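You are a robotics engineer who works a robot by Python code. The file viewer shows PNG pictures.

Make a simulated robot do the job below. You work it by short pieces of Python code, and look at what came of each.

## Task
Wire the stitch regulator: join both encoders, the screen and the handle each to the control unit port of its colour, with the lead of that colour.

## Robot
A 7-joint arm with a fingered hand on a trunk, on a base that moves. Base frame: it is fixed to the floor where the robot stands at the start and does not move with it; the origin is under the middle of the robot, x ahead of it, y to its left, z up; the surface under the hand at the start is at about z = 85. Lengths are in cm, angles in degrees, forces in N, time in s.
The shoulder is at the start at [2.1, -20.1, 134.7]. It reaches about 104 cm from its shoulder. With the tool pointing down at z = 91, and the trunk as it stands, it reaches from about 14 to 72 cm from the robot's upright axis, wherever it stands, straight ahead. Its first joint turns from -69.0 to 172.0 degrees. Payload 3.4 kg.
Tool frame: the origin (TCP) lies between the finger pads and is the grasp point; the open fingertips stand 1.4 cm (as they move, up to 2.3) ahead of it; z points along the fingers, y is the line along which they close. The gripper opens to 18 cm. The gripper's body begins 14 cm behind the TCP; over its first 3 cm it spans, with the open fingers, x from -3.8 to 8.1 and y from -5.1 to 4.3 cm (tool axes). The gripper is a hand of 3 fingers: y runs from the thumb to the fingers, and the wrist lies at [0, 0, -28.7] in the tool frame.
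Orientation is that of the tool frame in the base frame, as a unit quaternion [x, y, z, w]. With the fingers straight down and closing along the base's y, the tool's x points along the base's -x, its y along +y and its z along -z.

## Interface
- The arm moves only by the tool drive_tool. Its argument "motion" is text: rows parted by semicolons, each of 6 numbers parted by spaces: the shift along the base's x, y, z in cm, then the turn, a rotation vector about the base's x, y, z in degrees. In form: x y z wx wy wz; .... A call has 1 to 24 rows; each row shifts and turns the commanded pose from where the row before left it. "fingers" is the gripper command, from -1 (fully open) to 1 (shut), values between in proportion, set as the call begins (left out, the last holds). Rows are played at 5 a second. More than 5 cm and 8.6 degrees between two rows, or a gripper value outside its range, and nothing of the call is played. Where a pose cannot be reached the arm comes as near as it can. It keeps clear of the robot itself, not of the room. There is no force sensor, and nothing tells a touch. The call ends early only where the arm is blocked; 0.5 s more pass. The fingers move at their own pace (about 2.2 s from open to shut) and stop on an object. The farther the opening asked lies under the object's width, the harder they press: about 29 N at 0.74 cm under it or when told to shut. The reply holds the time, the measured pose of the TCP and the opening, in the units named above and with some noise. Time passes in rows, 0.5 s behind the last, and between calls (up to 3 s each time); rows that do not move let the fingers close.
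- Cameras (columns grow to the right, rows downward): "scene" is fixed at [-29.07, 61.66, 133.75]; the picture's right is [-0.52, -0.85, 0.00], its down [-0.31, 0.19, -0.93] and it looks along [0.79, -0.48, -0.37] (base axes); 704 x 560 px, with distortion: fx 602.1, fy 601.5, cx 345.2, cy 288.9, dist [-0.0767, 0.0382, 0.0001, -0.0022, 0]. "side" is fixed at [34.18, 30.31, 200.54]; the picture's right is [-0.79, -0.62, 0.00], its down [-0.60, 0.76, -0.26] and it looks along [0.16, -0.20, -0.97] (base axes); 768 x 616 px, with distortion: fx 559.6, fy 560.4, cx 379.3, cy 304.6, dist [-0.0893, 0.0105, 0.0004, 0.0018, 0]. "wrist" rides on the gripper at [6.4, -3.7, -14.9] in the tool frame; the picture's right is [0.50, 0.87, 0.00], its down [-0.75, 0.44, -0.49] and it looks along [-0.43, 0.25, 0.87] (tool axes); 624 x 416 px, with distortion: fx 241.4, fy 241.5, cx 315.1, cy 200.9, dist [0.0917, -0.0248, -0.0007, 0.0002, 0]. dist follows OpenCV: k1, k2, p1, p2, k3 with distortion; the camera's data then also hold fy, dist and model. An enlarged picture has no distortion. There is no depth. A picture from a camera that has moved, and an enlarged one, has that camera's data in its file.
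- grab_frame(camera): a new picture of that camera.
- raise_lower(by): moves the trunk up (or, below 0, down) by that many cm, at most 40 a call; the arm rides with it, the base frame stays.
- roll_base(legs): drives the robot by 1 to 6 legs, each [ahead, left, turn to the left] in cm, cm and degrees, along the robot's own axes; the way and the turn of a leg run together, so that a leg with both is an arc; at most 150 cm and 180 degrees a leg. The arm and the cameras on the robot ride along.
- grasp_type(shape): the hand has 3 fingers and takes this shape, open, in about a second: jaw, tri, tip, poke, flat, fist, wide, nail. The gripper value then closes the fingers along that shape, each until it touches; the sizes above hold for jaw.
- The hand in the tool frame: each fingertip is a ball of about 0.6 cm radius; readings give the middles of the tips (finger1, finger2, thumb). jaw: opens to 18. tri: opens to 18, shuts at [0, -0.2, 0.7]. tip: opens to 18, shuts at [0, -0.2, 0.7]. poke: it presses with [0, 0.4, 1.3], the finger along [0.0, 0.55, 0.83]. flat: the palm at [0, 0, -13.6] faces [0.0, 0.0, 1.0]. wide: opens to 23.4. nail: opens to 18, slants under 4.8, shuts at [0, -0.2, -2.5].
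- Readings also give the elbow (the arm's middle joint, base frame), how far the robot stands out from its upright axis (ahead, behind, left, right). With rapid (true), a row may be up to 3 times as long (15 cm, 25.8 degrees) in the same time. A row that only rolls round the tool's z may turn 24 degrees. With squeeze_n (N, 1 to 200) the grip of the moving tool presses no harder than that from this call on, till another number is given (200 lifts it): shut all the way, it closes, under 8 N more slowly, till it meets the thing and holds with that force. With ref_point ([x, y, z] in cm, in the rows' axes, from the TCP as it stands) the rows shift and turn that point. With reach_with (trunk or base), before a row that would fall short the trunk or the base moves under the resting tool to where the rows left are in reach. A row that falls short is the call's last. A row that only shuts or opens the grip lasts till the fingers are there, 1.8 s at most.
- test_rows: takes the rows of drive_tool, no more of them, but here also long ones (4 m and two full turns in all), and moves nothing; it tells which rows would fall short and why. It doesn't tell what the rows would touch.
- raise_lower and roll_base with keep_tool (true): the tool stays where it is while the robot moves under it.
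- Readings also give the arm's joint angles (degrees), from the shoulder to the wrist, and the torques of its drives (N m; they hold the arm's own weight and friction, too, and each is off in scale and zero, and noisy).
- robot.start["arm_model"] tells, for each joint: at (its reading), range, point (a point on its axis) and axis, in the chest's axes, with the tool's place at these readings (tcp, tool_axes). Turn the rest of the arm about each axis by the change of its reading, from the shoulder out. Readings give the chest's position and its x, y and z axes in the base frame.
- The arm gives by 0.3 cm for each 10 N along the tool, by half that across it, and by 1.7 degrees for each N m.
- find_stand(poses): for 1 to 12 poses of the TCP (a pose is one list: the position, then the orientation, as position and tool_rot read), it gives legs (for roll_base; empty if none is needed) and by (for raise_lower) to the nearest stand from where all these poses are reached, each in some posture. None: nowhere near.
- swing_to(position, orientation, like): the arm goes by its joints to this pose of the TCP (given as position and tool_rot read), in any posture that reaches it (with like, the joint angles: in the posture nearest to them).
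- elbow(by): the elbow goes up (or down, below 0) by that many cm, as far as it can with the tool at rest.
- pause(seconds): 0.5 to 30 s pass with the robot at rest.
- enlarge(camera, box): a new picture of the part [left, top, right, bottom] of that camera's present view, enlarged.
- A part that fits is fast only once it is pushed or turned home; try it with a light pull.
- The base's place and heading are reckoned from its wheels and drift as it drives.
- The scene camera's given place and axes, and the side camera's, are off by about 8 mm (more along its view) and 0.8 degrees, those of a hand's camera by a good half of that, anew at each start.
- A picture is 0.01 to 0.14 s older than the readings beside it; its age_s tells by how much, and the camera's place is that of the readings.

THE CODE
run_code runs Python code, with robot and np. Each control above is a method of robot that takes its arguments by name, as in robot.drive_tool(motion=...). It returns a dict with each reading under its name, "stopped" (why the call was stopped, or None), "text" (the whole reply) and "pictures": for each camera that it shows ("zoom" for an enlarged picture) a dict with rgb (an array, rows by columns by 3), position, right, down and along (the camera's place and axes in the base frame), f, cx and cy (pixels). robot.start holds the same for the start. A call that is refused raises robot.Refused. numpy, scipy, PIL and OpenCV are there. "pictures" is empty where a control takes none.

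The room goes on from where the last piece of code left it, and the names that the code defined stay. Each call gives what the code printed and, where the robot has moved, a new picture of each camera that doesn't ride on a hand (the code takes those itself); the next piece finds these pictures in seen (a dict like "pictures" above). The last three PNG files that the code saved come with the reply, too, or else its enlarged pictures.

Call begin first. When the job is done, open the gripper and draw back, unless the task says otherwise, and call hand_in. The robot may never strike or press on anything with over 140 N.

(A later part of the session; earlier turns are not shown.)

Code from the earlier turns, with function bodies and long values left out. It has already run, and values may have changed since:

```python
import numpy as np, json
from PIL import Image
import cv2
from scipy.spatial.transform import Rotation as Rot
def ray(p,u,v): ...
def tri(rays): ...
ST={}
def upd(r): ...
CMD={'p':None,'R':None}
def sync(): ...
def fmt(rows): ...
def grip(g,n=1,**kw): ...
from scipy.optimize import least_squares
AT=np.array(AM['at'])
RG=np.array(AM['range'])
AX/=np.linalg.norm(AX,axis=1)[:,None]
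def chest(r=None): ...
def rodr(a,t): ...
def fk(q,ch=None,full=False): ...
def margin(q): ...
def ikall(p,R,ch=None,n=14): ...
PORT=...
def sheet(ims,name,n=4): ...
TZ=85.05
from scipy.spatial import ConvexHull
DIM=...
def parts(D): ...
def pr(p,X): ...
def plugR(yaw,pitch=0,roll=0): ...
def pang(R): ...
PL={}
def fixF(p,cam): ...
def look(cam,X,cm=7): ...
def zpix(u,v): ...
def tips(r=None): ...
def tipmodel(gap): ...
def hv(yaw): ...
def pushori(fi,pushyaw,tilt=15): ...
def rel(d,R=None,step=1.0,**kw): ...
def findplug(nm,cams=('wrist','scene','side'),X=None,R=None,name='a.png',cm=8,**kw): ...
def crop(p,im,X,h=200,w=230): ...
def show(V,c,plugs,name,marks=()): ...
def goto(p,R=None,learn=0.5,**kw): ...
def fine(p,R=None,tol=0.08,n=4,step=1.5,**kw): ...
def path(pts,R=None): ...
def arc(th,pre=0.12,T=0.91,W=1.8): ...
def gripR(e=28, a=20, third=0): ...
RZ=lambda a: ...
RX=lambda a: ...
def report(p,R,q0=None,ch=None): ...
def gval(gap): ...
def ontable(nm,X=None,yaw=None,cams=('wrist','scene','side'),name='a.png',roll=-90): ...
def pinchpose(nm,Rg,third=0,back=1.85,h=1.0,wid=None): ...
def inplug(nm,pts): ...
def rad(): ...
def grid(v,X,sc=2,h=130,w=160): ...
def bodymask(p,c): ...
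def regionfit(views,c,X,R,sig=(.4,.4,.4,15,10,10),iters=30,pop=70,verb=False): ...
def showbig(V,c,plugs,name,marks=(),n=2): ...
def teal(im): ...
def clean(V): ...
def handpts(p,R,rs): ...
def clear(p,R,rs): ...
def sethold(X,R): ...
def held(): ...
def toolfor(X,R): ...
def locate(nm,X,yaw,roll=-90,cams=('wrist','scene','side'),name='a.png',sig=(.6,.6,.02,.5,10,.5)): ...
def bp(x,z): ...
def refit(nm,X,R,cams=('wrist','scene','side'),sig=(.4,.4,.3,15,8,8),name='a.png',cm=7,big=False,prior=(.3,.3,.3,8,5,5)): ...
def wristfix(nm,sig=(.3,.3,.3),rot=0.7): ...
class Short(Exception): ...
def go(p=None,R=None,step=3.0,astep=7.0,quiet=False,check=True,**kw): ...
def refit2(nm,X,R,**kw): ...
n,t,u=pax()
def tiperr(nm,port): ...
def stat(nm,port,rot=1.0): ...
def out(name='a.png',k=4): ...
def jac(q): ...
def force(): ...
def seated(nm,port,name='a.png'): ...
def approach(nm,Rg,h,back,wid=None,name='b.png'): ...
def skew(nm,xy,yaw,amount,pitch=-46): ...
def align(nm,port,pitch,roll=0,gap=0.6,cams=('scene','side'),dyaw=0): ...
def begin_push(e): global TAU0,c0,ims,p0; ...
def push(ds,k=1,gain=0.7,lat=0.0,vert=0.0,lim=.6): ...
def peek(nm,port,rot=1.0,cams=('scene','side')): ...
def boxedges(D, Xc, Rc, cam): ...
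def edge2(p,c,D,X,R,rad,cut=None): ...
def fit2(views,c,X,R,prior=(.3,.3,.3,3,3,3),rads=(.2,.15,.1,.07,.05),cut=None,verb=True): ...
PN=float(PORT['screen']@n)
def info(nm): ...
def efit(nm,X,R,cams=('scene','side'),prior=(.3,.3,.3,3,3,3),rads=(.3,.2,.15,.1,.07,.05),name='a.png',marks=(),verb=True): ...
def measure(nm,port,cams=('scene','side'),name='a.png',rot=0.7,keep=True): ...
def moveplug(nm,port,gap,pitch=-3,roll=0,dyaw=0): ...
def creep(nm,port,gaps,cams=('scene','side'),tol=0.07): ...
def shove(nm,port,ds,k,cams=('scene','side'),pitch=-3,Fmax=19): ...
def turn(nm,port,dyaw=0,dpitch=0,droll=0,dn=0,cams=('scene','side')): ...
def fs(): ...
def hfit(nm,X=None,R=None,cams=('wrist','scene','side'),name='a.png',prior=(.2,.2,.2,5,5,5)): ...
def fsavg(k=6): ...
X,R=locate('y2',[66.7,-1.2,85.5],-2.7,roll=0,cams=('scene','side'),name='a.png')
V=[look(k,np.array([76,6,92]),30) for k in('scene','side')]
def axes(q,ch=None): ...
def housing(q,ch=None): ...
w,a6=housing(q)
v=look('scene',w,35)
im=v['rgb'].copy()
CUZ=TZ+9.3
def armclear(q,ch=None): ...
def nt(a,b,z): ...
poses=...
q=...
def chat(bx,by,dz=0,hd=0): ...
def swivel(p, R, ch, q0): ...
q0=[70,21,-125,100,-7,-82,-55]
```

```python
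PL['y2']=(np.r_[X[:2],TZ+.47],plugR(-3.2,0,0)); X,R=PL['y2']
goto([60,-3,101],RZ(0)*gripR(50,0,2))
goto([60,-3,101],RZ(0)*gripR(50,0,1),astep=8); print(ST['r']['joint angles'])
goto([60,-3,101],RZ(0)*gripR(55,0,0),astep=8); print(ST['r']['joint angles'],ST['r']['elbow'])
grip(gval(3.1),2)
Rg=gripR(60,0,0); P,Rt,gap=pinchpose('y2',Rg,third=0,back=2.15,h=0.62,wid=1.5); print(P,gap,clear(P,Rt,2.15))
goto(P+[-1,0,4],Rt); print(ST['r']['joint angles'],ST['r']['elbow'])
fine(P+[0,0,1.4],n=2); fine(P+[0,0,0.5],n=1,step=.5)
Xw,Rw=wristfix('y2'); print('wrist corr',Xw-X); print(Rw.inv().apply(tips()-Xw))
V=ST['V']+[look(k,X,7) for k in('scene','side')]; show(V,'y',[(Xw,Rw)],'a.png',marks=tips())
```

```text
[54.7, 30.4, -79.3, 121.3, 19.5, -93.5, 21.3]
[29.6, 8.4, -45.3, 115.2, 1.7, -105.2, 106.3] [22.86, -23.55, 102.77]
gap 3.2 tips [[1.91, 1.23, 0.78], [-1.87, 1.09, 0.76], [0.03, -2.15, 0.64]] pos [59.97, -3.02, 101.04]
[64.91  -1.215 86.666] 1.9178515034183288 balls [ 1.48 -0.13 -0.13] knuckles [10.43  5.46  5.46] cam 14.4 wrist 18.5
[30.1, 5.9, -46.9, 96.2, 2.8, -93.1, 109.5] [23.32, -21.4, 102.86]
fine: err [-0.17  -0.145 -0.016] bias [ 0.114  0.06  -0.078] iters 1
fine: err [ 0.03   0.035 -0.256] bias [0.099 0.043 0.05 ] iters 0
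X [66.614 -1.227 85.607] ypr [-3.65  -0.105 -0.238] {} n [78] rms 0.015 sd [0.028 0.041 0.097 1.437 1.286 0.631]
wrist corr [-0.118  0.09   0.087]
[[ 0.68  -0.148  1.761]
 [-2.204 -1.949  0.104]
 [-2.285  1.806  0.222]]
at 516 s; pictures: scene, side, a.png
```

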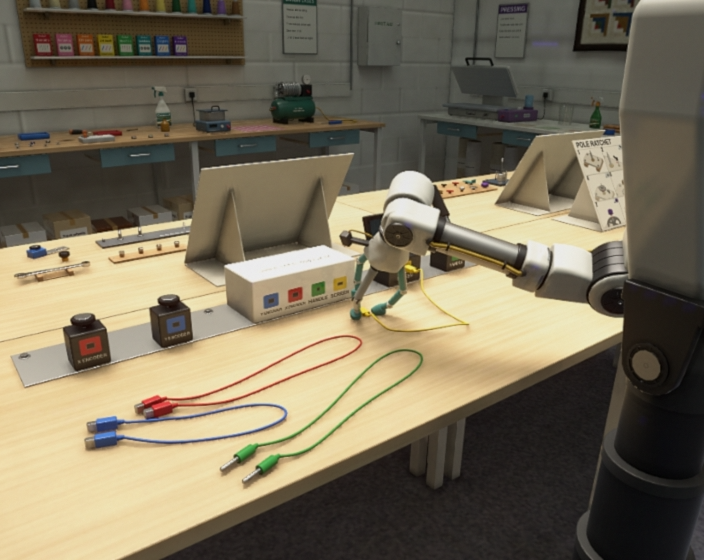

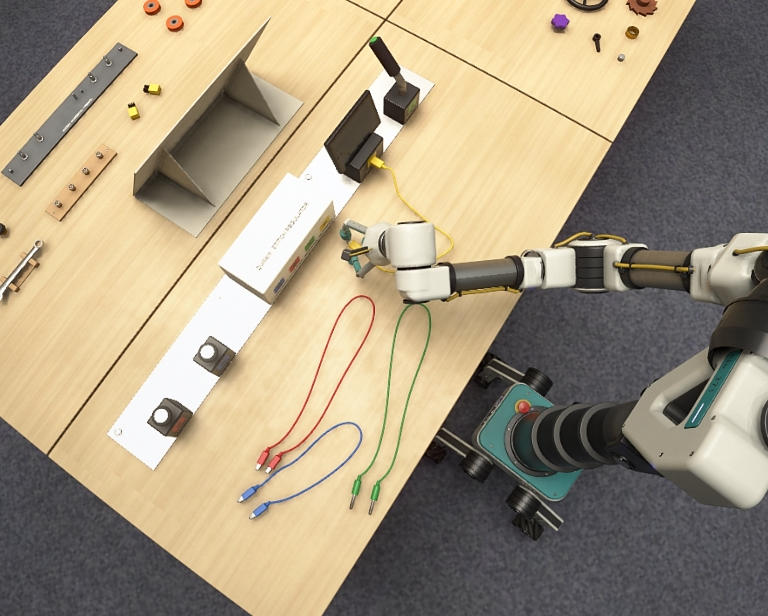

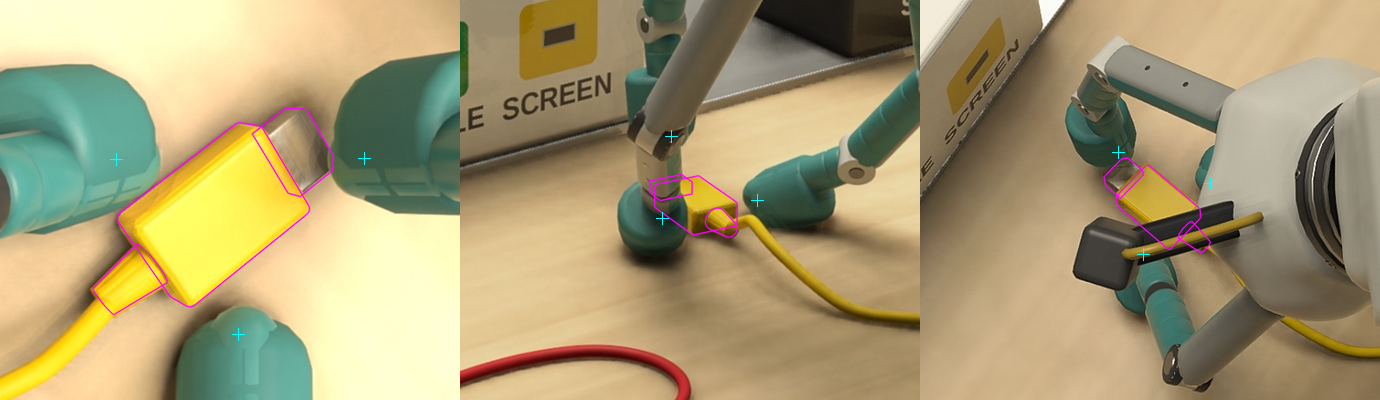

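```python
TAU0=np.array(ST['r']['joint torques'])
Pc=ST['p']+np.array([-0.15,0.05,0])
for dz in (-.1,-.22,-.34):
    goto(Pc+[0,0,dz],learn=0,step=.15); print(dz,ST['p']-Pc,force(),(tips()[:,2]-TZ).round(2))
    if force()[2]<-4: break
grip(gval(1.05),5,squeeze_n=8); print(fsavg(3),force())
X,R=hfit('y2',Xw,Rw,cams=('wrist',),prior=(.15,.15,.1,2,2,2),name=None)
rel([0,0,1.2],step=.25); print(fsavg(3))
X,R=hfit('y2',*held())
```

```text
-0.1 [0.07 0.12 0.16] [-3.1  0.3 -1.6] [2.48 0.91 0.91]
-0.22 [0.05 0.14 0.16] [-0.2  0.5 -4.7] [2.48 0.93 0.91]
gap 1.81 tips [[0.51, 0.28, 0.34], [-1.08, 0.87, 0.6], [-0.09, -1.39, 0.61]] pos [64.81, -0.91, 86.7]
r [0.46 1.37 1.44] s [ 0.01 -0.15 -0.05] z [0.36 0.67 0.58] gap 1.87 [ 0.5 -0.1 -2.7]
X [66.854 -1.232 85.644] ypr [ 0.7 -0.3  6. ] n [68] rms 0.016
tips in plug [[-1.45, 0.37, 0.93], [-2.25, -0.91, 0.28], [-2.31, 1.57, -0.01]] tool z in plug [ 0.504 -0.123 -0.855]
r [0.9  1.44 1.56] s [-0.07 -0.11 -0.06] z [0.46 0.66 0.71] gap 1.83
X [66.766 -1.111 86.629] ypr [-0.5  1.1  5.4] n [75, 26, 40] rms 0.019
tips in plug [[-0.95, 0.31, 1.18], [-2.24, -1.08, 0.39], [-2.29, 1.52, 0.0]] tool z in plug [ 0.482 -0.102 -0.87 ]
at 523 s; pictures: scene, side, a.png
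```

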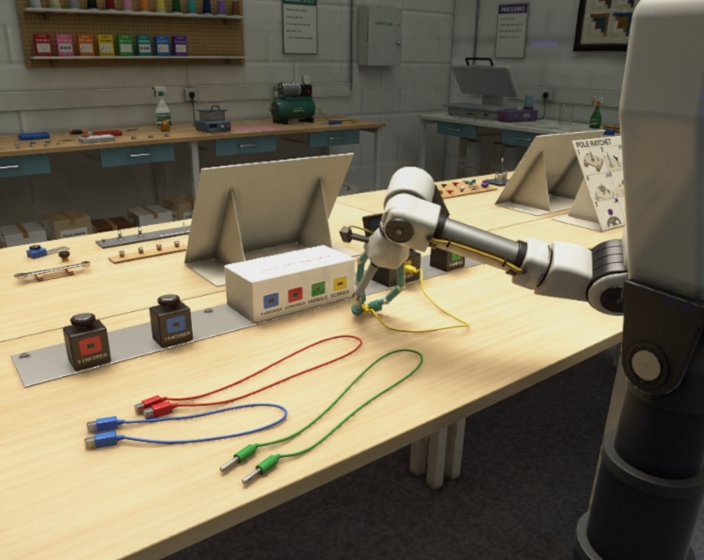

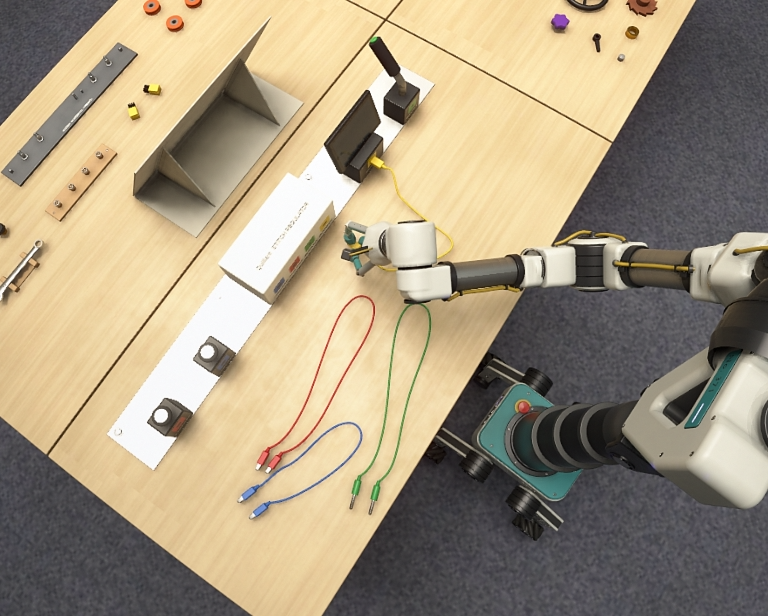

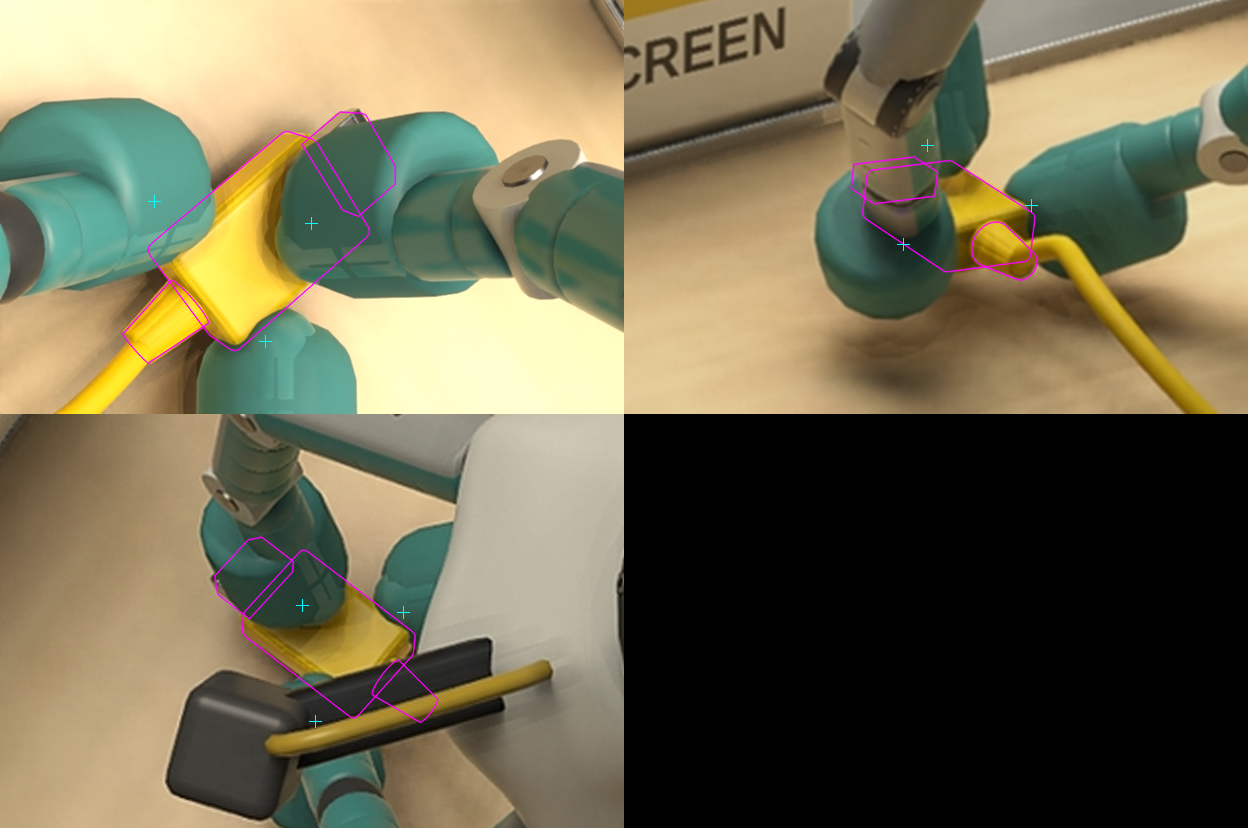

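```python
def wfit(nm,name=None,prior=(.12,.12,.08,3,3,3)):
    X,R=held(); return hfit(nm,X,R,cams=('wrist',),prior=prior,name=name)
X,R=wfit('y2'); upd(robot.pause(seconds=5)); print(fsavg(3)); X,R=wfit('y2')
rel([0,0,3],step=.5); print(fsavg(3)); X,R=wfit('y2','a.png')
```

```text
X [66.769 -1.098 86.617] ypr [-0.5  0.8  8. ] n [79] rms 0.017
tips in plug [[-0.96, 0.35, 1.17], [-2.24, -1.07, 0.44], [-2.29, 1.5, -0.07]] tool z in plug [ 0.487 -0.141 -0.862]
r [0.9  1.44 1.56] s [-0.07 -0.11 -0.06] z [0.46 0.66 0.71] gap 1.83
X [66.759 -1.112 86.603] ypr [-1.1  0.1  8.8] n [72] rms 0.015
tips in plug [[-0.96, 0.37, 1.16], [-2.22, -1.08, 0.45], [-2.3, 1.49, -0.1]] tool z in plug [ 0.498 -0.147 -0.854]
r [0.9  1.44 1.56] s [-0.07 -0.11 -0.06] z [0.46 0.66 0.71] gap 1.83
X [66.737 -1.188 89.663] ypr [-0.8  2.   5.4] n [73] rms 0.017
tips in plug [[-0.85, 0.32, 1.26], [-2.15, -1.08, 0.5], [-2.21, 1.52, 0.11]] tool z in plug [ 0.468 -0.103 -0.878]
at 532 s; pictures: scene, side, a.png
```

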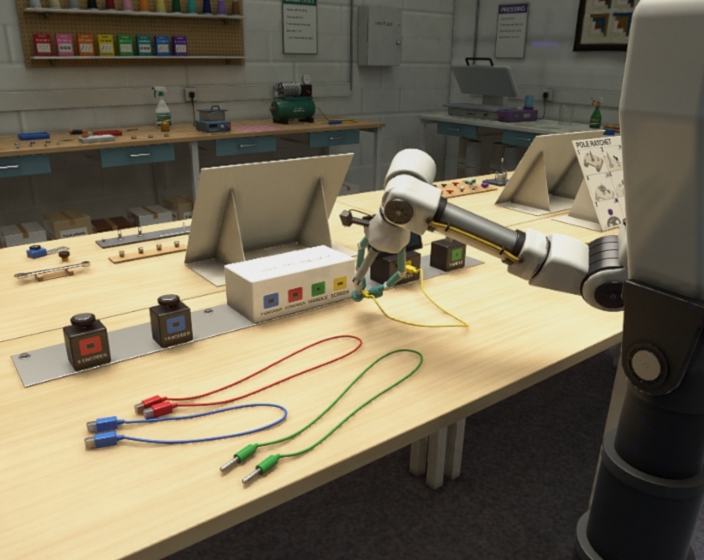

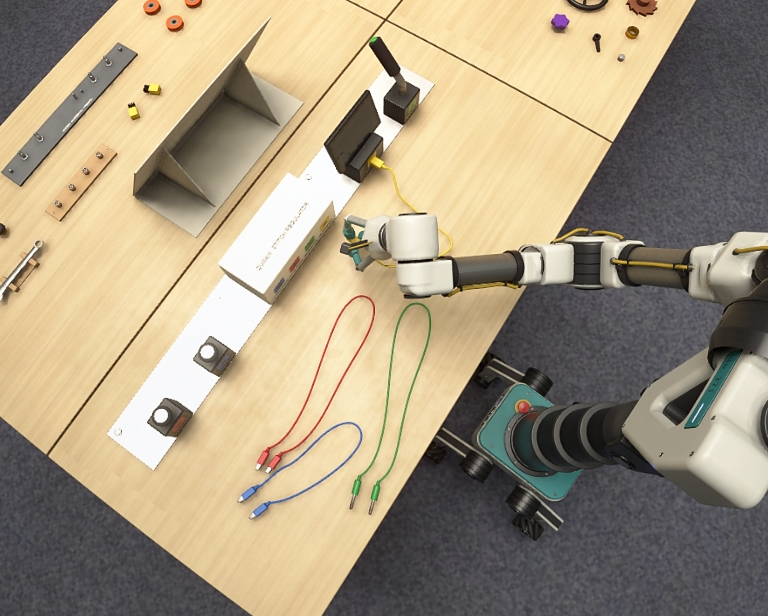

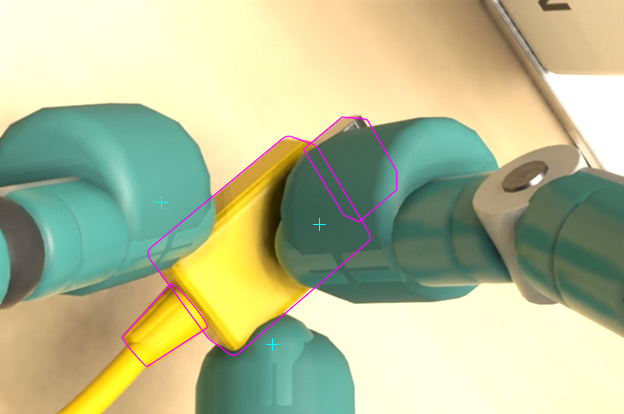

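```python
X,R=held(); print(pang(R))
Rt=RZ(5.8)*CMD['R']
Xt=nt(PN+1.5,-4.0,CUZ+.455+1.3)
Pt=Xt-Rt.apply(ST['hX'])
goto([ST['p'][0],ST['p'][1],Pt[2]+.5],step=1.0)
goto(Pt+[0,0,.3],Rt,step=1.0,astep=2); fine(Pt,n=1)
print(fs(),ST['r']['joint angles'])
X,R=hfit('y2',*held(),prior=(.25,.25,.25,4,4,4)); print('n %.2f t %.2f z %.2f'%(X@n-PN,X@t,X[2]-CUZ))
```

```text
[-0.813  1.973  5.408]
fine: err [ 0.034 -0.048 -0.058] bias [0.025 0.06  0.023] iters 0
r [0.9  1.44 1.56] s [-0.07 -0.11 -0.06] z [0.46 0.66 0.71] gap 1.83 [43.5, -0.1, -45.0, 82.6, 9.8, -91.0, 102.2]
X [74.059  2.349 95.373] ypr [  0.3 -14.4   5.4] n [26, 13, 13] rms 0.016
tips in plug [[-1.3, 0.35, 1.64], [-2.19, -1.17, 0.58], [-2.4, 1.41, 0.12]] tool z in plug [ 0.703 -0.049 -0.709]
n 1.46 t -4.11 z 1.02
at 537 s; pictures: scene, side, a.png
```

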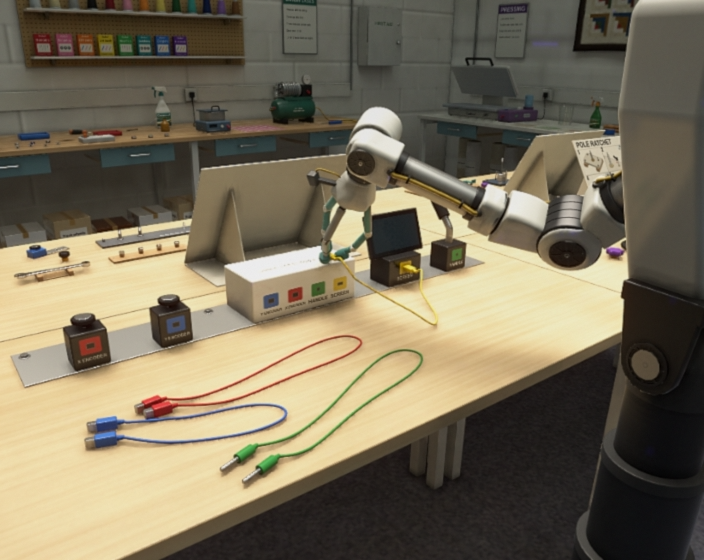

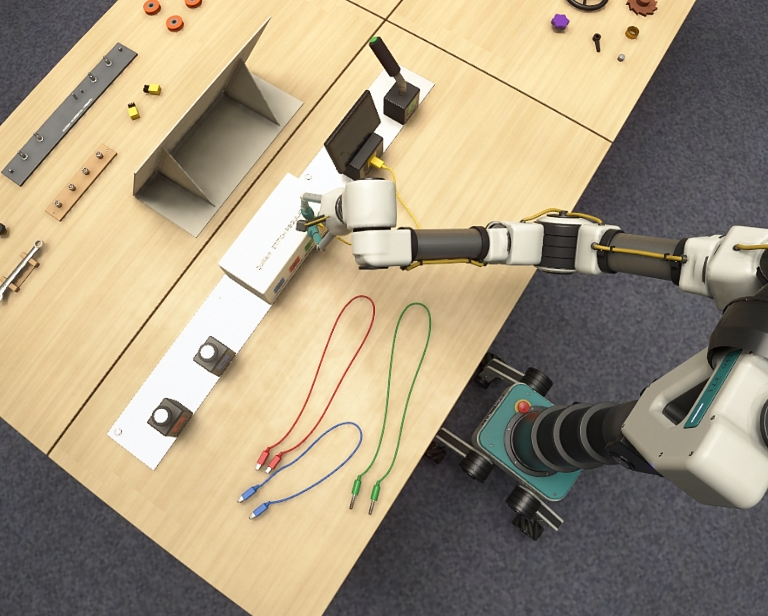

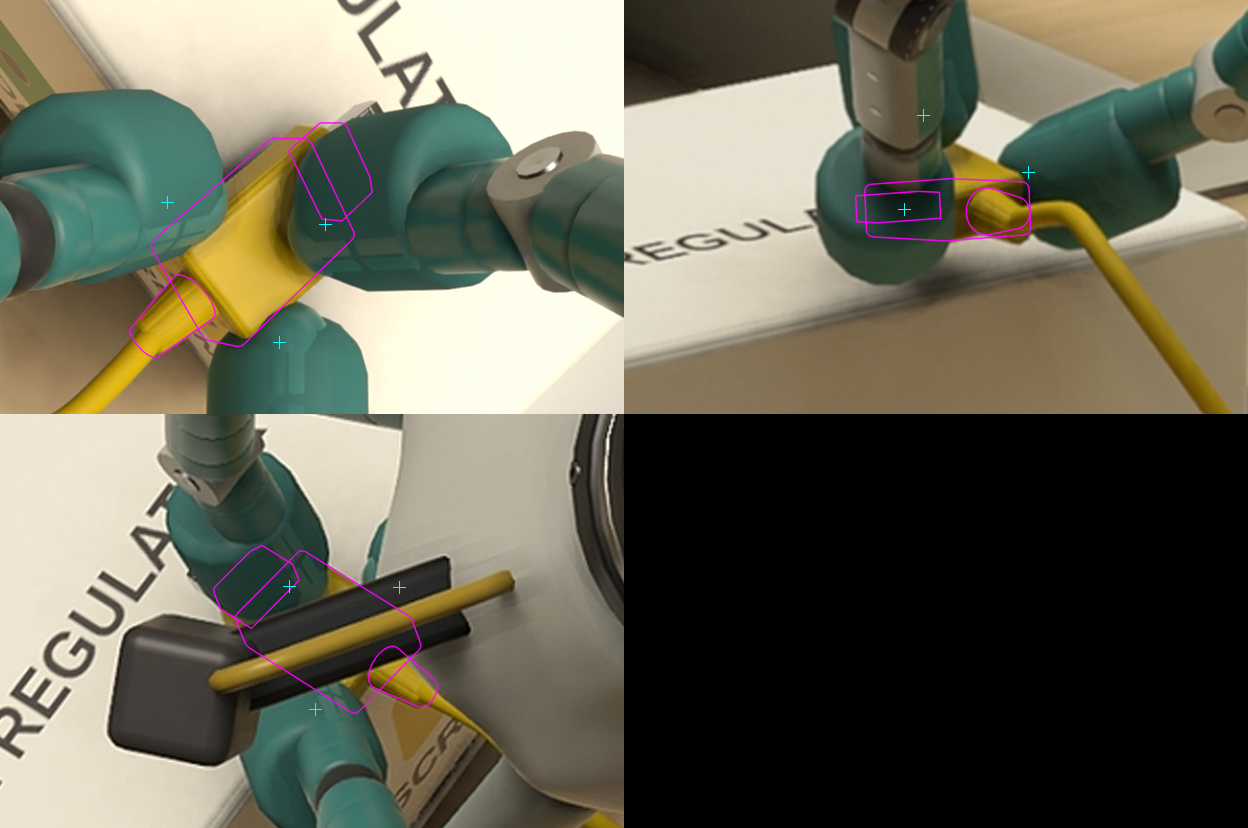

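```python
X,R=hfit('y2',Xt+ST['p']-Pt,plugR(5,2,5.4),cams=('wrist',),prior=(.12,.12,.08,2,2,2),name=None)
def edgeview(nm,name='a.png',cams=('wrist',),cm=10):
    X,R=PL[nm]; out_=[]
    for k in cams:
        v=look(k,X-R.apply([1.5,0,0]),cm); im=v['rgb'].copy(); tt=X@t
        for dn,col in ((0,(255,0,0)),(.5,(0,160,0)),(-.5,(0,0,255))):
            for s_ in np.arange(-7,7.1,.5):
                uv=pr(v,nt(PN+dn,tt+s_,CUZ)); cv2.circle(im,(int(round(uv[0])),int(round(uv[1]))),1,col,-1)
        for P_ in parts(DIM[nm[0]]):
            U=pr(v,X+R.apply(P_)); cv2.polylines(im,[U[ConvexHull(U).vertices].round().astype('i4')],True,(255,0,255),1)
        for q_ in tips(): uv=pr(v,q_); cv2.drawMarker(im,(int(uv[0]),int(uv[1])),(0,255,255),cv2.MARKER_CROSS,10)
        out_.append(im)
    sheet([cv2.resize(i,None,fx=1.4,fy=1.4,interpolation=cv2.INTER_CUBIC) for i in out_],name,2)
edgeview('y2',cams=('wrist','scene')); print('n %.2f t %.2f z %.2f'%(X@n-PN,X@t,X[2]-CUZ))
```

```text
X [74.096  2.413 95.919] ypr [ 1.7 -3.9  6.1] n [24] rms 0.009
tips in plug [[-0.97, 0.29, 1.3], [-2.1, -1.19, 0.44], [-2.28, 1.39, -0.01]] tool z in plug [ 0.562 -0.081 -0.823]
n 1.51 t -4.05 z 1.57
at 537 s; pictures: a.png
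```

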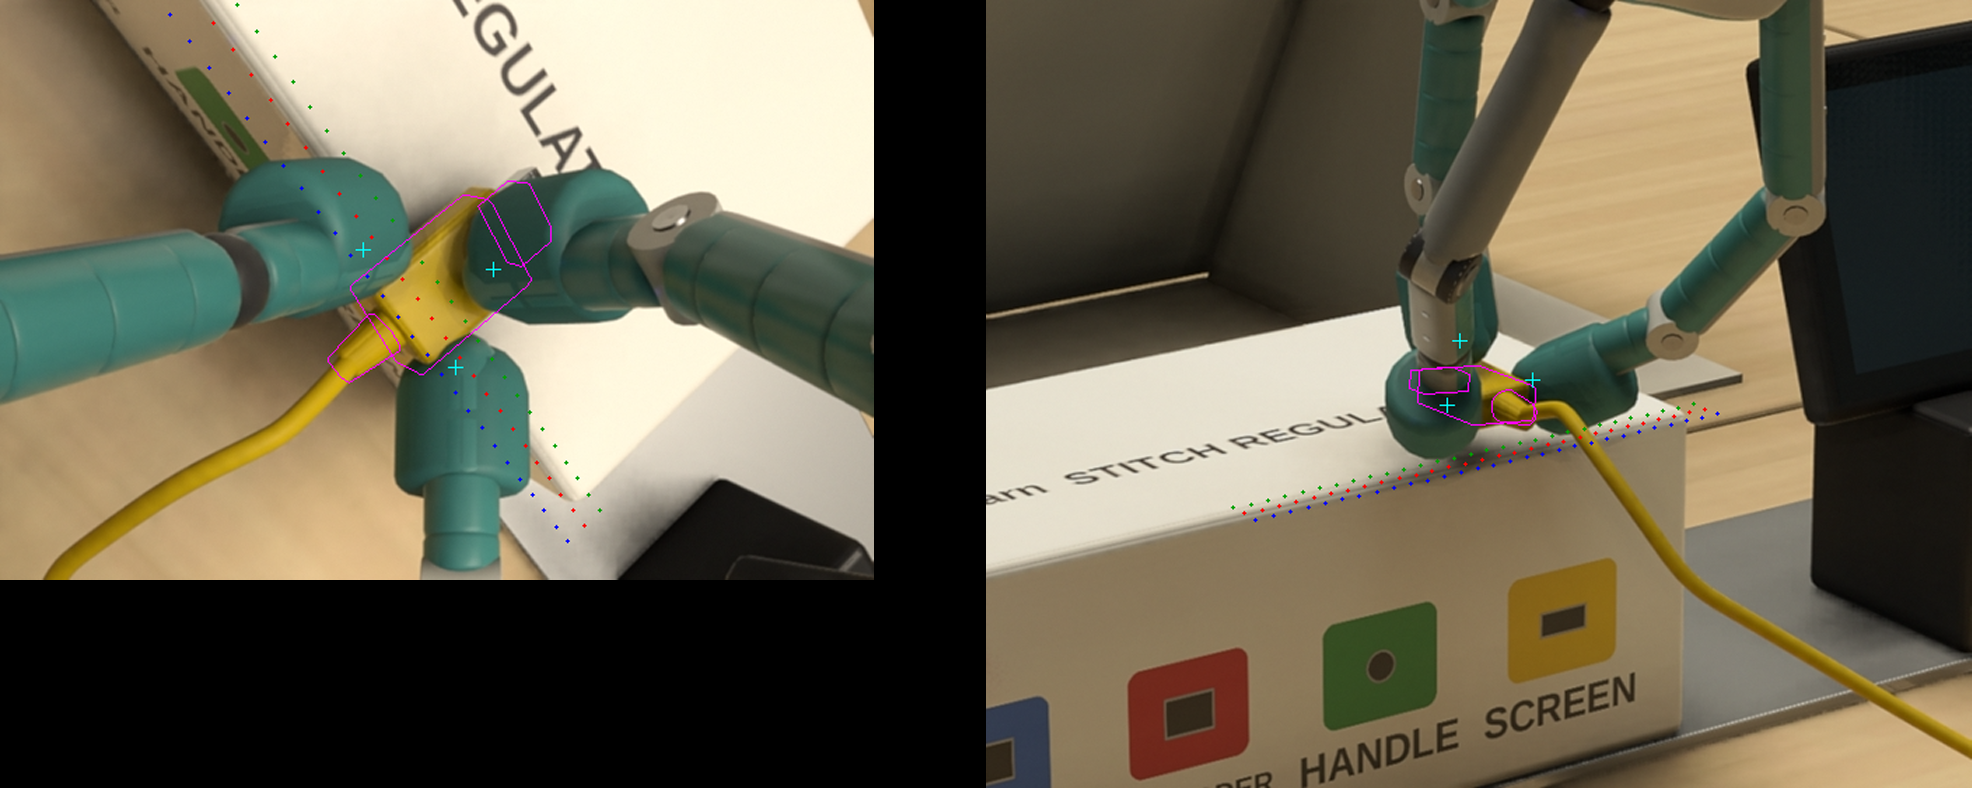

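```python
Xs=Xt+ST['p']-Pt
X,R=refit('y2',Xs+n*.2,plugR(5,2,5.4),cams=('wrist',),sig=(.3,.3,.08,5,8,5),name=None)
X,R=hfit('y2',X,R,cams=('wrist',),prior=(.12,.12,.08,4,4,4),name=None)
v=look('wrist',X-R.apply([1.3,0,0]),5); w=look('scene',X-R.apply([1.3,0,0]),5)
showbig([v,w],'y',[(X,R)],'a.png',marks=tips()); print(fs())
```

```text
X [74.205  2.579 96.722] ypr [ 4.358  9.999 32.777] {} n [37] rms 0.016 sd [0.121 0.174 0.458 3.593 4.266 3.742]
X [74.241  2.64  96.755] ypr [ 3.9  7.2 32.3] n [24] rms 0.021
tips in plug [[-0.96, 0.34, 0.58], [-2.31, -1.21, 0.65], [-2.42, 0.93, -0.87]] tool z in plug [ 0.393 -0.503 -0.77 ]
r [0.9  1.44 1.56] s [-0.07 -0.11 -0.06] z [0.46 0.66 0.71] gap 1.83
at 537 s; pictures: a.png
```

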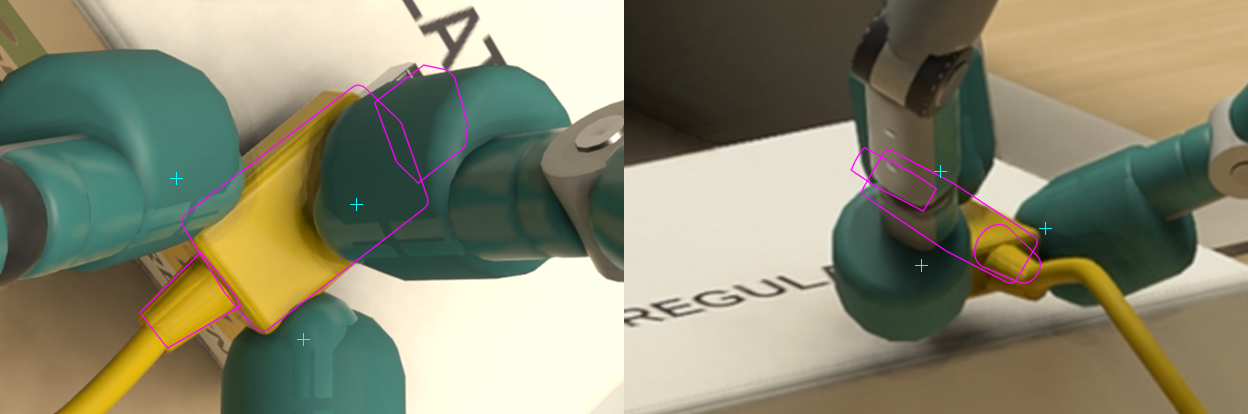

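```python
print('balls n,z',[(round(q_@n-PN,2),round(q_[2]-CUZ,2)) for q_ in tips()])
rel([0,0,-.7],step=.2); TAU0=np.array(ST['r']['joint torques']); ims=[]
for i in range(4):
    rel([0,0,-.2],step=.2); print('balls n,z',[(round(q_@n-PN,2),round(q_[2]-CUZ,2)) for q_ in tips()],force(),fs())
    Xc=nt(PN,-4,CUZ+.5); ims+= [look('wrist',Xc,6)['rgb'],look('scene',Xc,6)['rgb']]
    if force()[2]<-3: break
sheet(ims[-4:],'a.png',2)
```

```text
balls n,z [(np.float64(0.64), np.float64(2.96)), (np.float64(-0.63), np.float64(2.02)), (np.float64(-0.68), np.float64(1.86))]
balls n,z [(np.float64(0.68), np.float64(2.15)), (np.float64(-0.58), np.float64(1.21)), (np.float64(-0.63), np.float64(1.05))] [-1.7 -1.   0.9] r [0.9  1.44 1.56] s [-0.07 -0.11 -0.06] z [0.46 0.66 0.71] gap 1.83
balls n,z [(np.float64(0.68), np.float64(1.87)), (np.float64(-0.7), np.float64(0.84)), (np.float64(-0.63), np.float64(0.77))] [-1.8 -1.3  0.7] r [0.9  1.55 1.56] s [-0.07 -0.01 -0.06] z [0.46 0.68 0.71] gap 1.83
balls n,z [(np.float64(0.38), np.float64(1.68)), (np.float64(-0.6), np.float64(0.85)), (np.float64(-0.56), np.float64(0.77))] [ 1.4  0.8 -4.9] r [0.54 1.4  1.56] s [-0.01 -0.02 -0.01] z [0.43 0.68 0.71] gap 1.78
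at 541 s; pictures: scene, side, a.png
```

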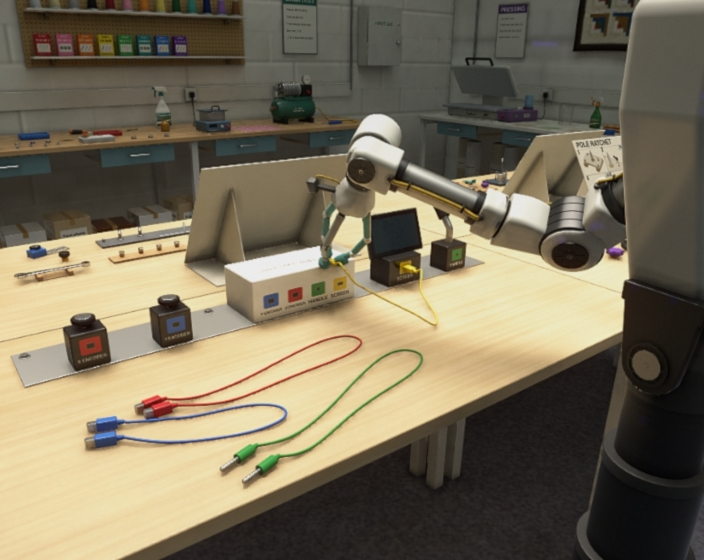

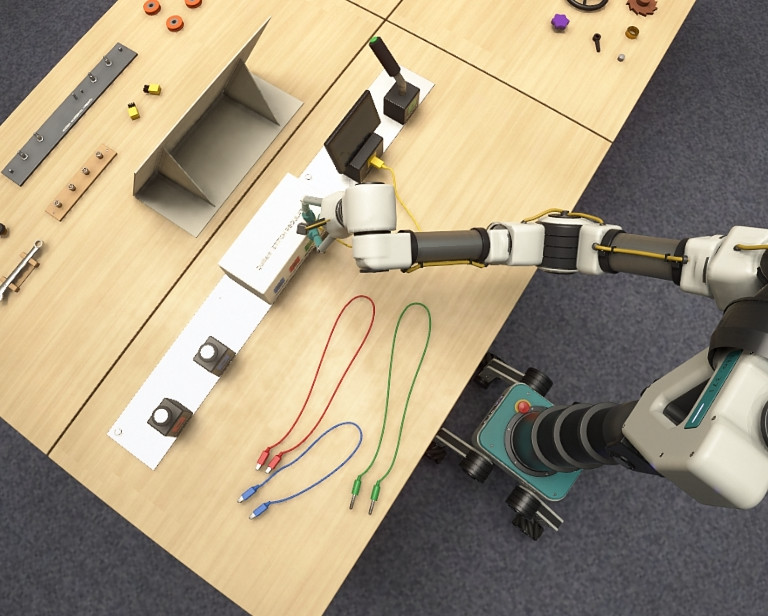

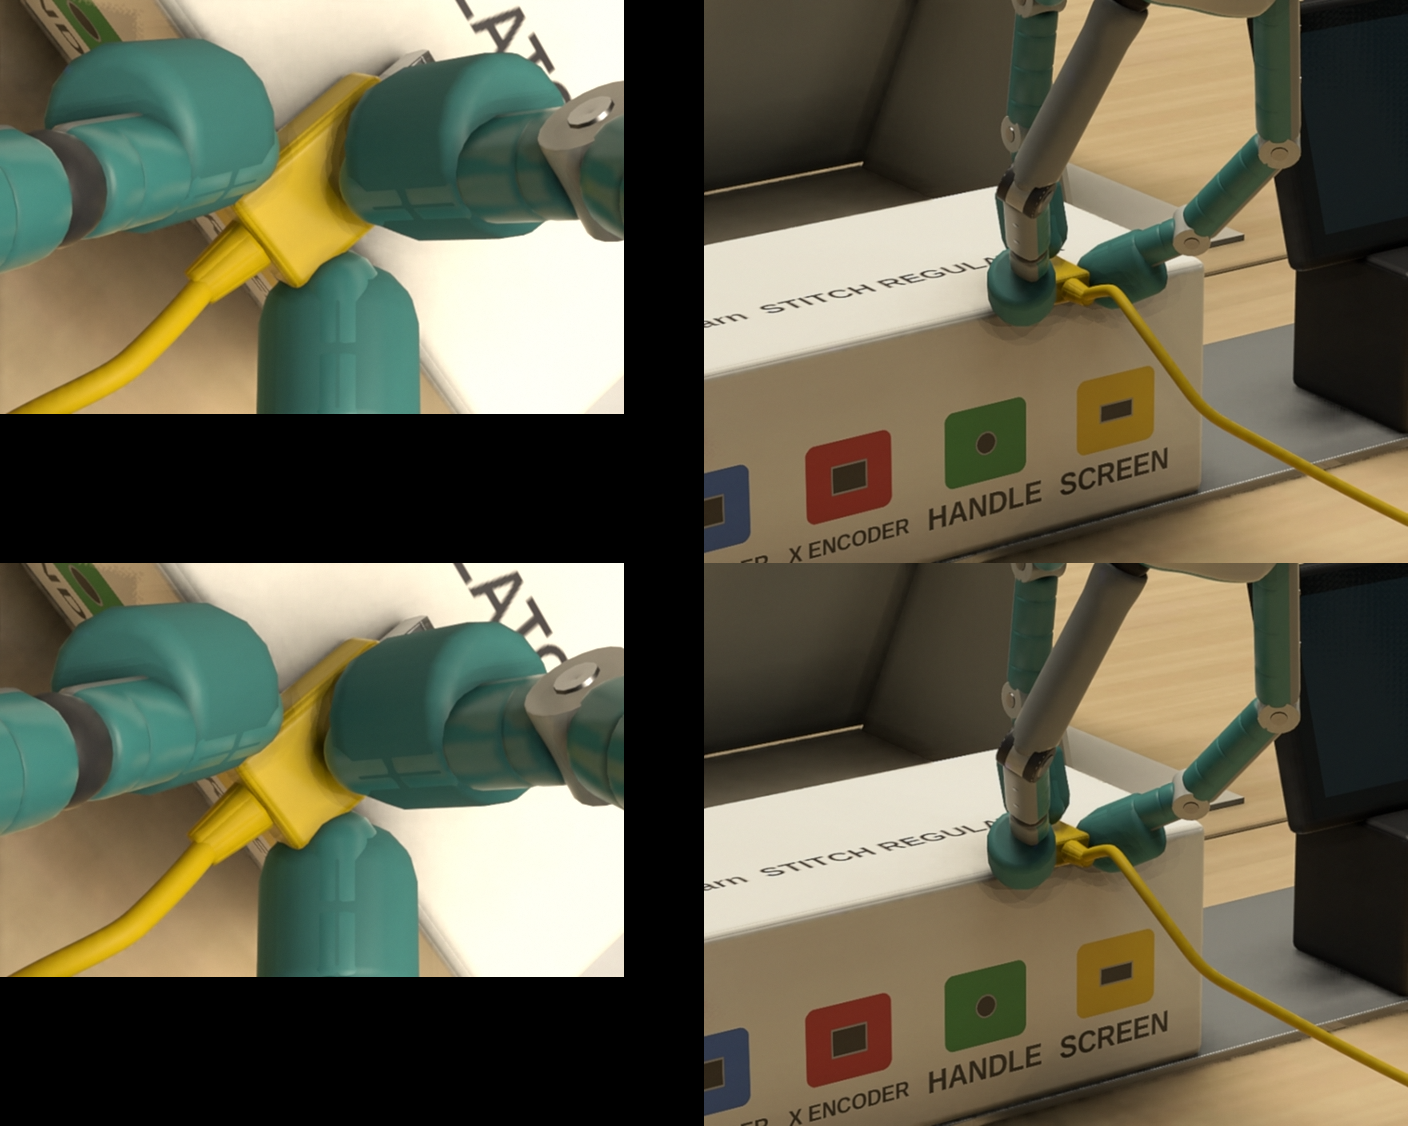

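```python
def bz(): return 'balls n,t,z '+str(np.round([(q_@n-PN,q_@t,q_[2]-CUZ) for q_ in tips()],2).tolist())
rel([0,0,.08],step=.2)
grip(gval(1.05),5,squeeze_n=3); print(fs(),force()); print(bz())
DZ=0.22
X0=nt(PN+1.75,-4.0,CUZ+.455+DZ)
def flatfit(nm,X0,yaw,name='a.png',cams=('wrist',)):
    c=nm[0]; V=[look(k,X0-hv(yaw)*1.3,6) for k in cams]; ST['V']=V
    X,R=regionfit(V,c,X0,plugR(yaw,0,0),(.25,.25,.02,.5,.5,5),iters=12,pop=50)
    X,R=fit2(V,c,X,R,prior=(.1,.1,.03,.5,.5,3),rads=(.15,.1,.07,.05)); PL[nm]=(X,R)
    showbig(V+[look('scene',X0-hv(yaw)*1.3,6)],c,[(X,R)],name,marks=tips()); print('front n %.2f t %.2f'%(X@n-PN,X@t)); info(nm); return X,R
X,R=flatfit('y2',X0,5)
```

```text
gap 1.88 tips [[0.76, 0.48, 0.59], [-1.35, 0.75, 0.69], [-0.02, -1.63, 0.76]] pos [72.27, 2.67, 96.12]
r [0.9  1.54 1.63] s [ 0.04  0.03 -0.02] z [0.59 0.69 0.76] gap 1.88 [ 3.5  0.9 -5.3]
balls n,t,z [[0.78, -3.72, 1.72], [-0.68, -4.95, 0.77], [-0.56, -2.23, 0.69]]
X [74.224  2.327 95.018] ypr [-2.1  0.2 -0.3] n [43] rms 0.018
front n 1.63 t -4.15
tips in plug [[-0.89, 0.32, 1.05], [-2.19, -1.08, 0.11], [-2.41, 1.64, 0.04]] tool z in plug [ 0.503  0.044 -0.863]
at 542 s; pictures: scene, side, a.png
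```

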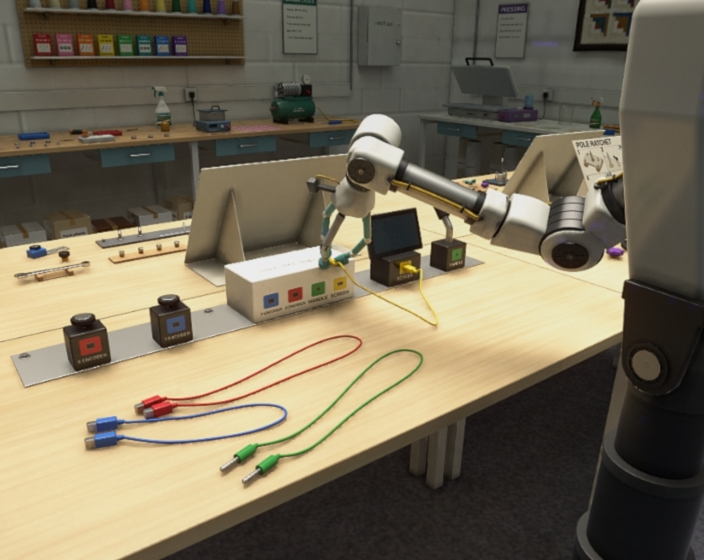

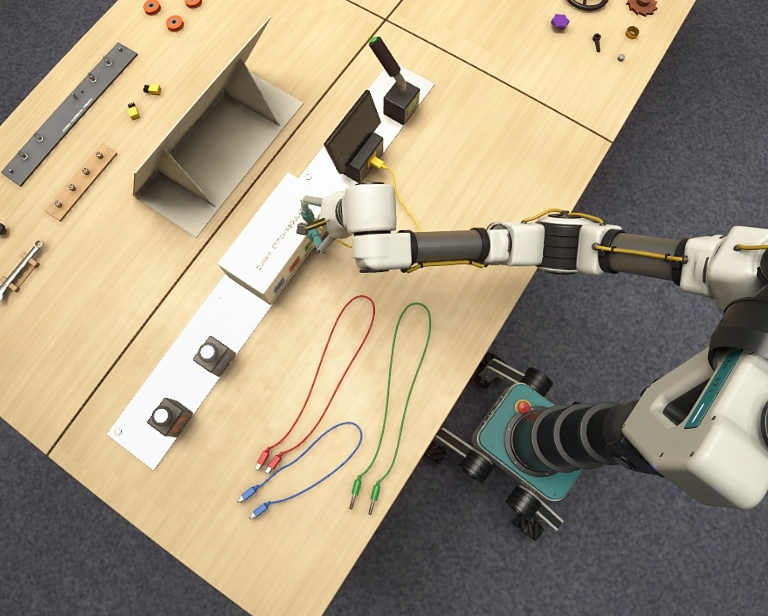

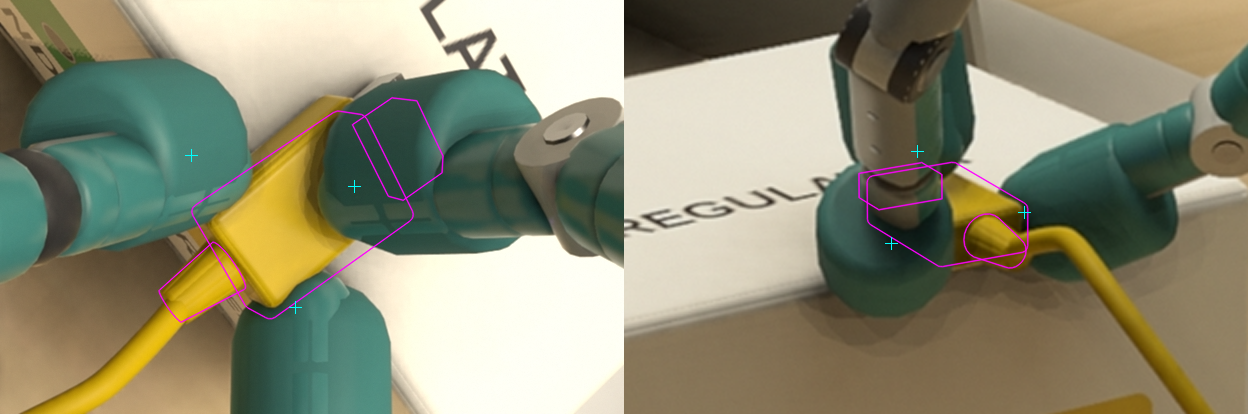

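```python
v=ST['V'][0]; hsv=cv2.cvtColor(v['rgb'],cv2.COLOR_RGB2HSV)
sheet([np.dstack([hsv[...,1]]*3),np.dstack([(teal(v['rgb'])*255).astype('u1')]*3)],'a.png',2)
```

```text
at 542 s; pictures: a.png
```

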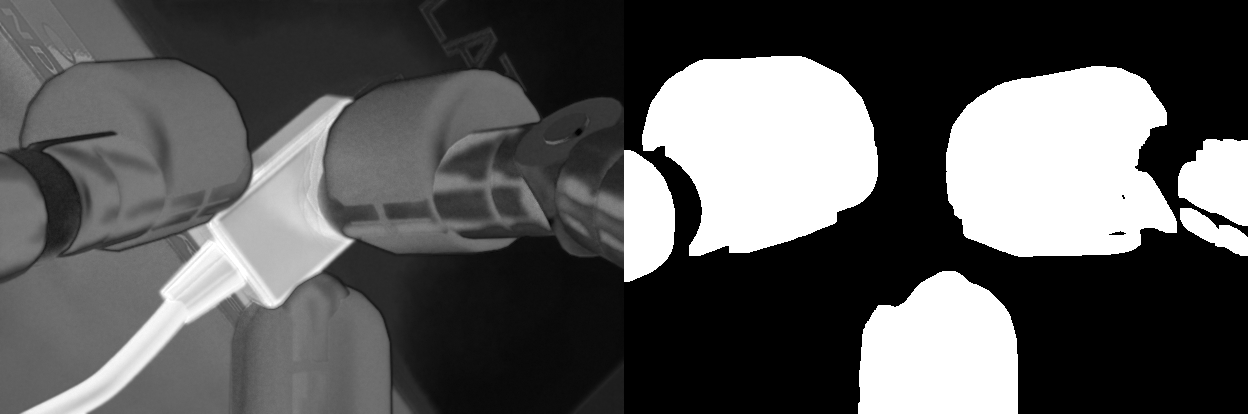

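```python
def satprep(v):
    im=cv2.GaussianBlur(v['rgb'],(0,0),0.8).astype('f4')/255; hsv=cv2.cvtColor(im,cv2.COLOR_RGB2HSV); L=cv2.cvtColor(im,cv2.COLOR_RGB2Lab)
    v['_lab']=np.dstack([hsv[...,1]*70,L[...,0]*0.4,L[...,1]*0.4]); v['_teal']=teal(v['rgb']); return v
V=[satprep(look(k,X0-hv(5)*1.3,6)) for k in ('wrist','scene')]
for pri in [(.2,.2,.03,.5,.5,5),(.2,.2,.1,5,5,5)]:
    X,R=fit2(V[:1],'y',nt(PN+1.85,-3.95,CUZ+.455+DZ),plugR(8,0,0),prior=pri,rads=(.25,.2,.15,.1,.07,.05)); PL['y2']=(X,R); print('front n %.2f t %.2f'%(X@n-PN,X@t)); info('y2')
showbig(V,'y',[(X,R)],'a.png',marks=tips())
```

```text
X [74.207  2.66  95.025] ypr [ 3.7  0.1 -1.1] n [65] rms 0.015
front n 1.64 t -3.82
tips in plug [[-0.86, 0.06, 1.04], [-2.29, -1.19, 0.08], [-2.24, 1.54, 0.05]] tool z in plug [ 0.506  0.005 -0.863]
X [74.239  2.618 94.937] ypr [ 2.  -3.8  9.2] n [64] rms 0.011
front n 1.67 t -3.86
tips in plug [[-0.96, 0.26, 1.04], [-2.3, -1.18, 0.23], [-2.31, 1.49, -0.29]] tool z in plug [ 0.563 -0.129 -0.817]
at 542 s; pictures: a.png
```

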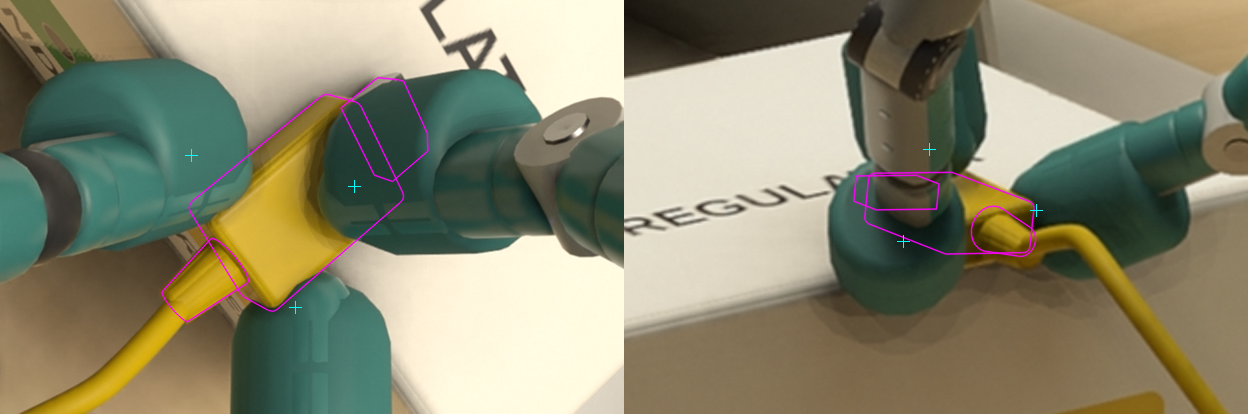

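```python
def pivot(c,deg,axis=None,d=(0,0,0),astep=2.0,**kw):
    axis=t if axis is None else axis
    Q=Rot.from_rotvec(np.array(axis)*deg,degrees=True); off=CMD['p']-ST['p']
    k=int(np.ceil(abs(deg)/astep)); rows=[]; pp=CMD['p'].copy()
    for i in range(1,k+1):
        Qi=Rot.from_rotvec(np.array(axis)*deg*i/k,degrees=True); pn=c+off+Qi.apply(CMD['p']-off-c)+np.array(d)*i/k
        rows.append(np.r_[pn-pp,np.array(axis)*deg/k]); pp=pn
    tx=robot.test_rows(motion=fmt(rows))['text']
    if 'every row is in reach' not in tx: raise Short(tx[:300])
    r=upd(robot.drive_tool(motion=fmt(rows),**kw)); CMD['p']=pp; CMD['R']=Q*CMD['R']
    if r['stopped']: print('STOPPED',r['stopped']); sync(); raise Short('stopped')
def stepgrip(gap,d,**kw):
    r=upd(robot.drive_tool(motion=fmt([np.r_[d,0,0,0],np.zeros(6),np.zeros(6)]),fingers=gval(gap),**kw)); CMD['p']=CMD['p']+np.array(d)
    print(fs(),force()); print('   ',bz())
def flat2(nm,name='a.png',pri=(.2,.2,.03,.5,.5,5),X=None,R=None):
    if X is None: X,R=PL[nm]
    V=[satprep(look(k,X-R.apply([1.3,0,0]),6)) for k in ('wrist','scene')]; ST['V']=V
    X,R=fit2(V[:1],nm[0],X,R,prior=pri,rads=(.25,.2,.15,.1,.07,.05)); PL[nm]=(X,R); print('front n %.2f t %.2f'%(X@n-PN,X@t)); info(nm)
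    if name: showbig(V,nm[0],[(X,R)],name,marks=tips())
    return X,R
PL['y2']=(nt(PN+1.64,-3.82,CUZ+.455+DZ),plugR(3.7,0,0))
pivot(tips()[1:].mean(0),4.0); print(fs(),force()); print('   ',bz())
stepgrip(1.6,-n*.25-u*.3,squeeze_n=3)
X,R=flat2('y2')
```

```text
r [0.9  1.54 1.63] s [-0.    0.03 -0.02] z [0.53 0.69 0.76] gap 1.88 [ 5.6  1.1 -6. ]
    balls n,t,z [[0.82, -3.81, 1.72], [-0.68, -5.08, 0.82], [-0.57, -2.35, 0.73]]
r [0.99 1.38 1.63] s [-0.06 -0.15 -0.02] z [0.46 0.69 0.76] gap 1.90 [-9.7 -3.3 -3.4]
    balls n,t,z [[0.68, -3.67, 1.77], [-0.66, -4.95, 0.87], [-0.76, -2.27, 0.69]]
X [74.204  2.694 95.028] ypr [ 4.3  0.  -1.7] n [66] rms 0.016
front n 1.64 t -3.78
tips in plug [[-0.96, 0.07, 1.1], [-2.28, -1.2, 0.16], [-2.41, 1.48, 0.05]] tool z in plug [ 0.448  0.013 -0.894]
at 544 s; pictures: scene, side, a.png
```

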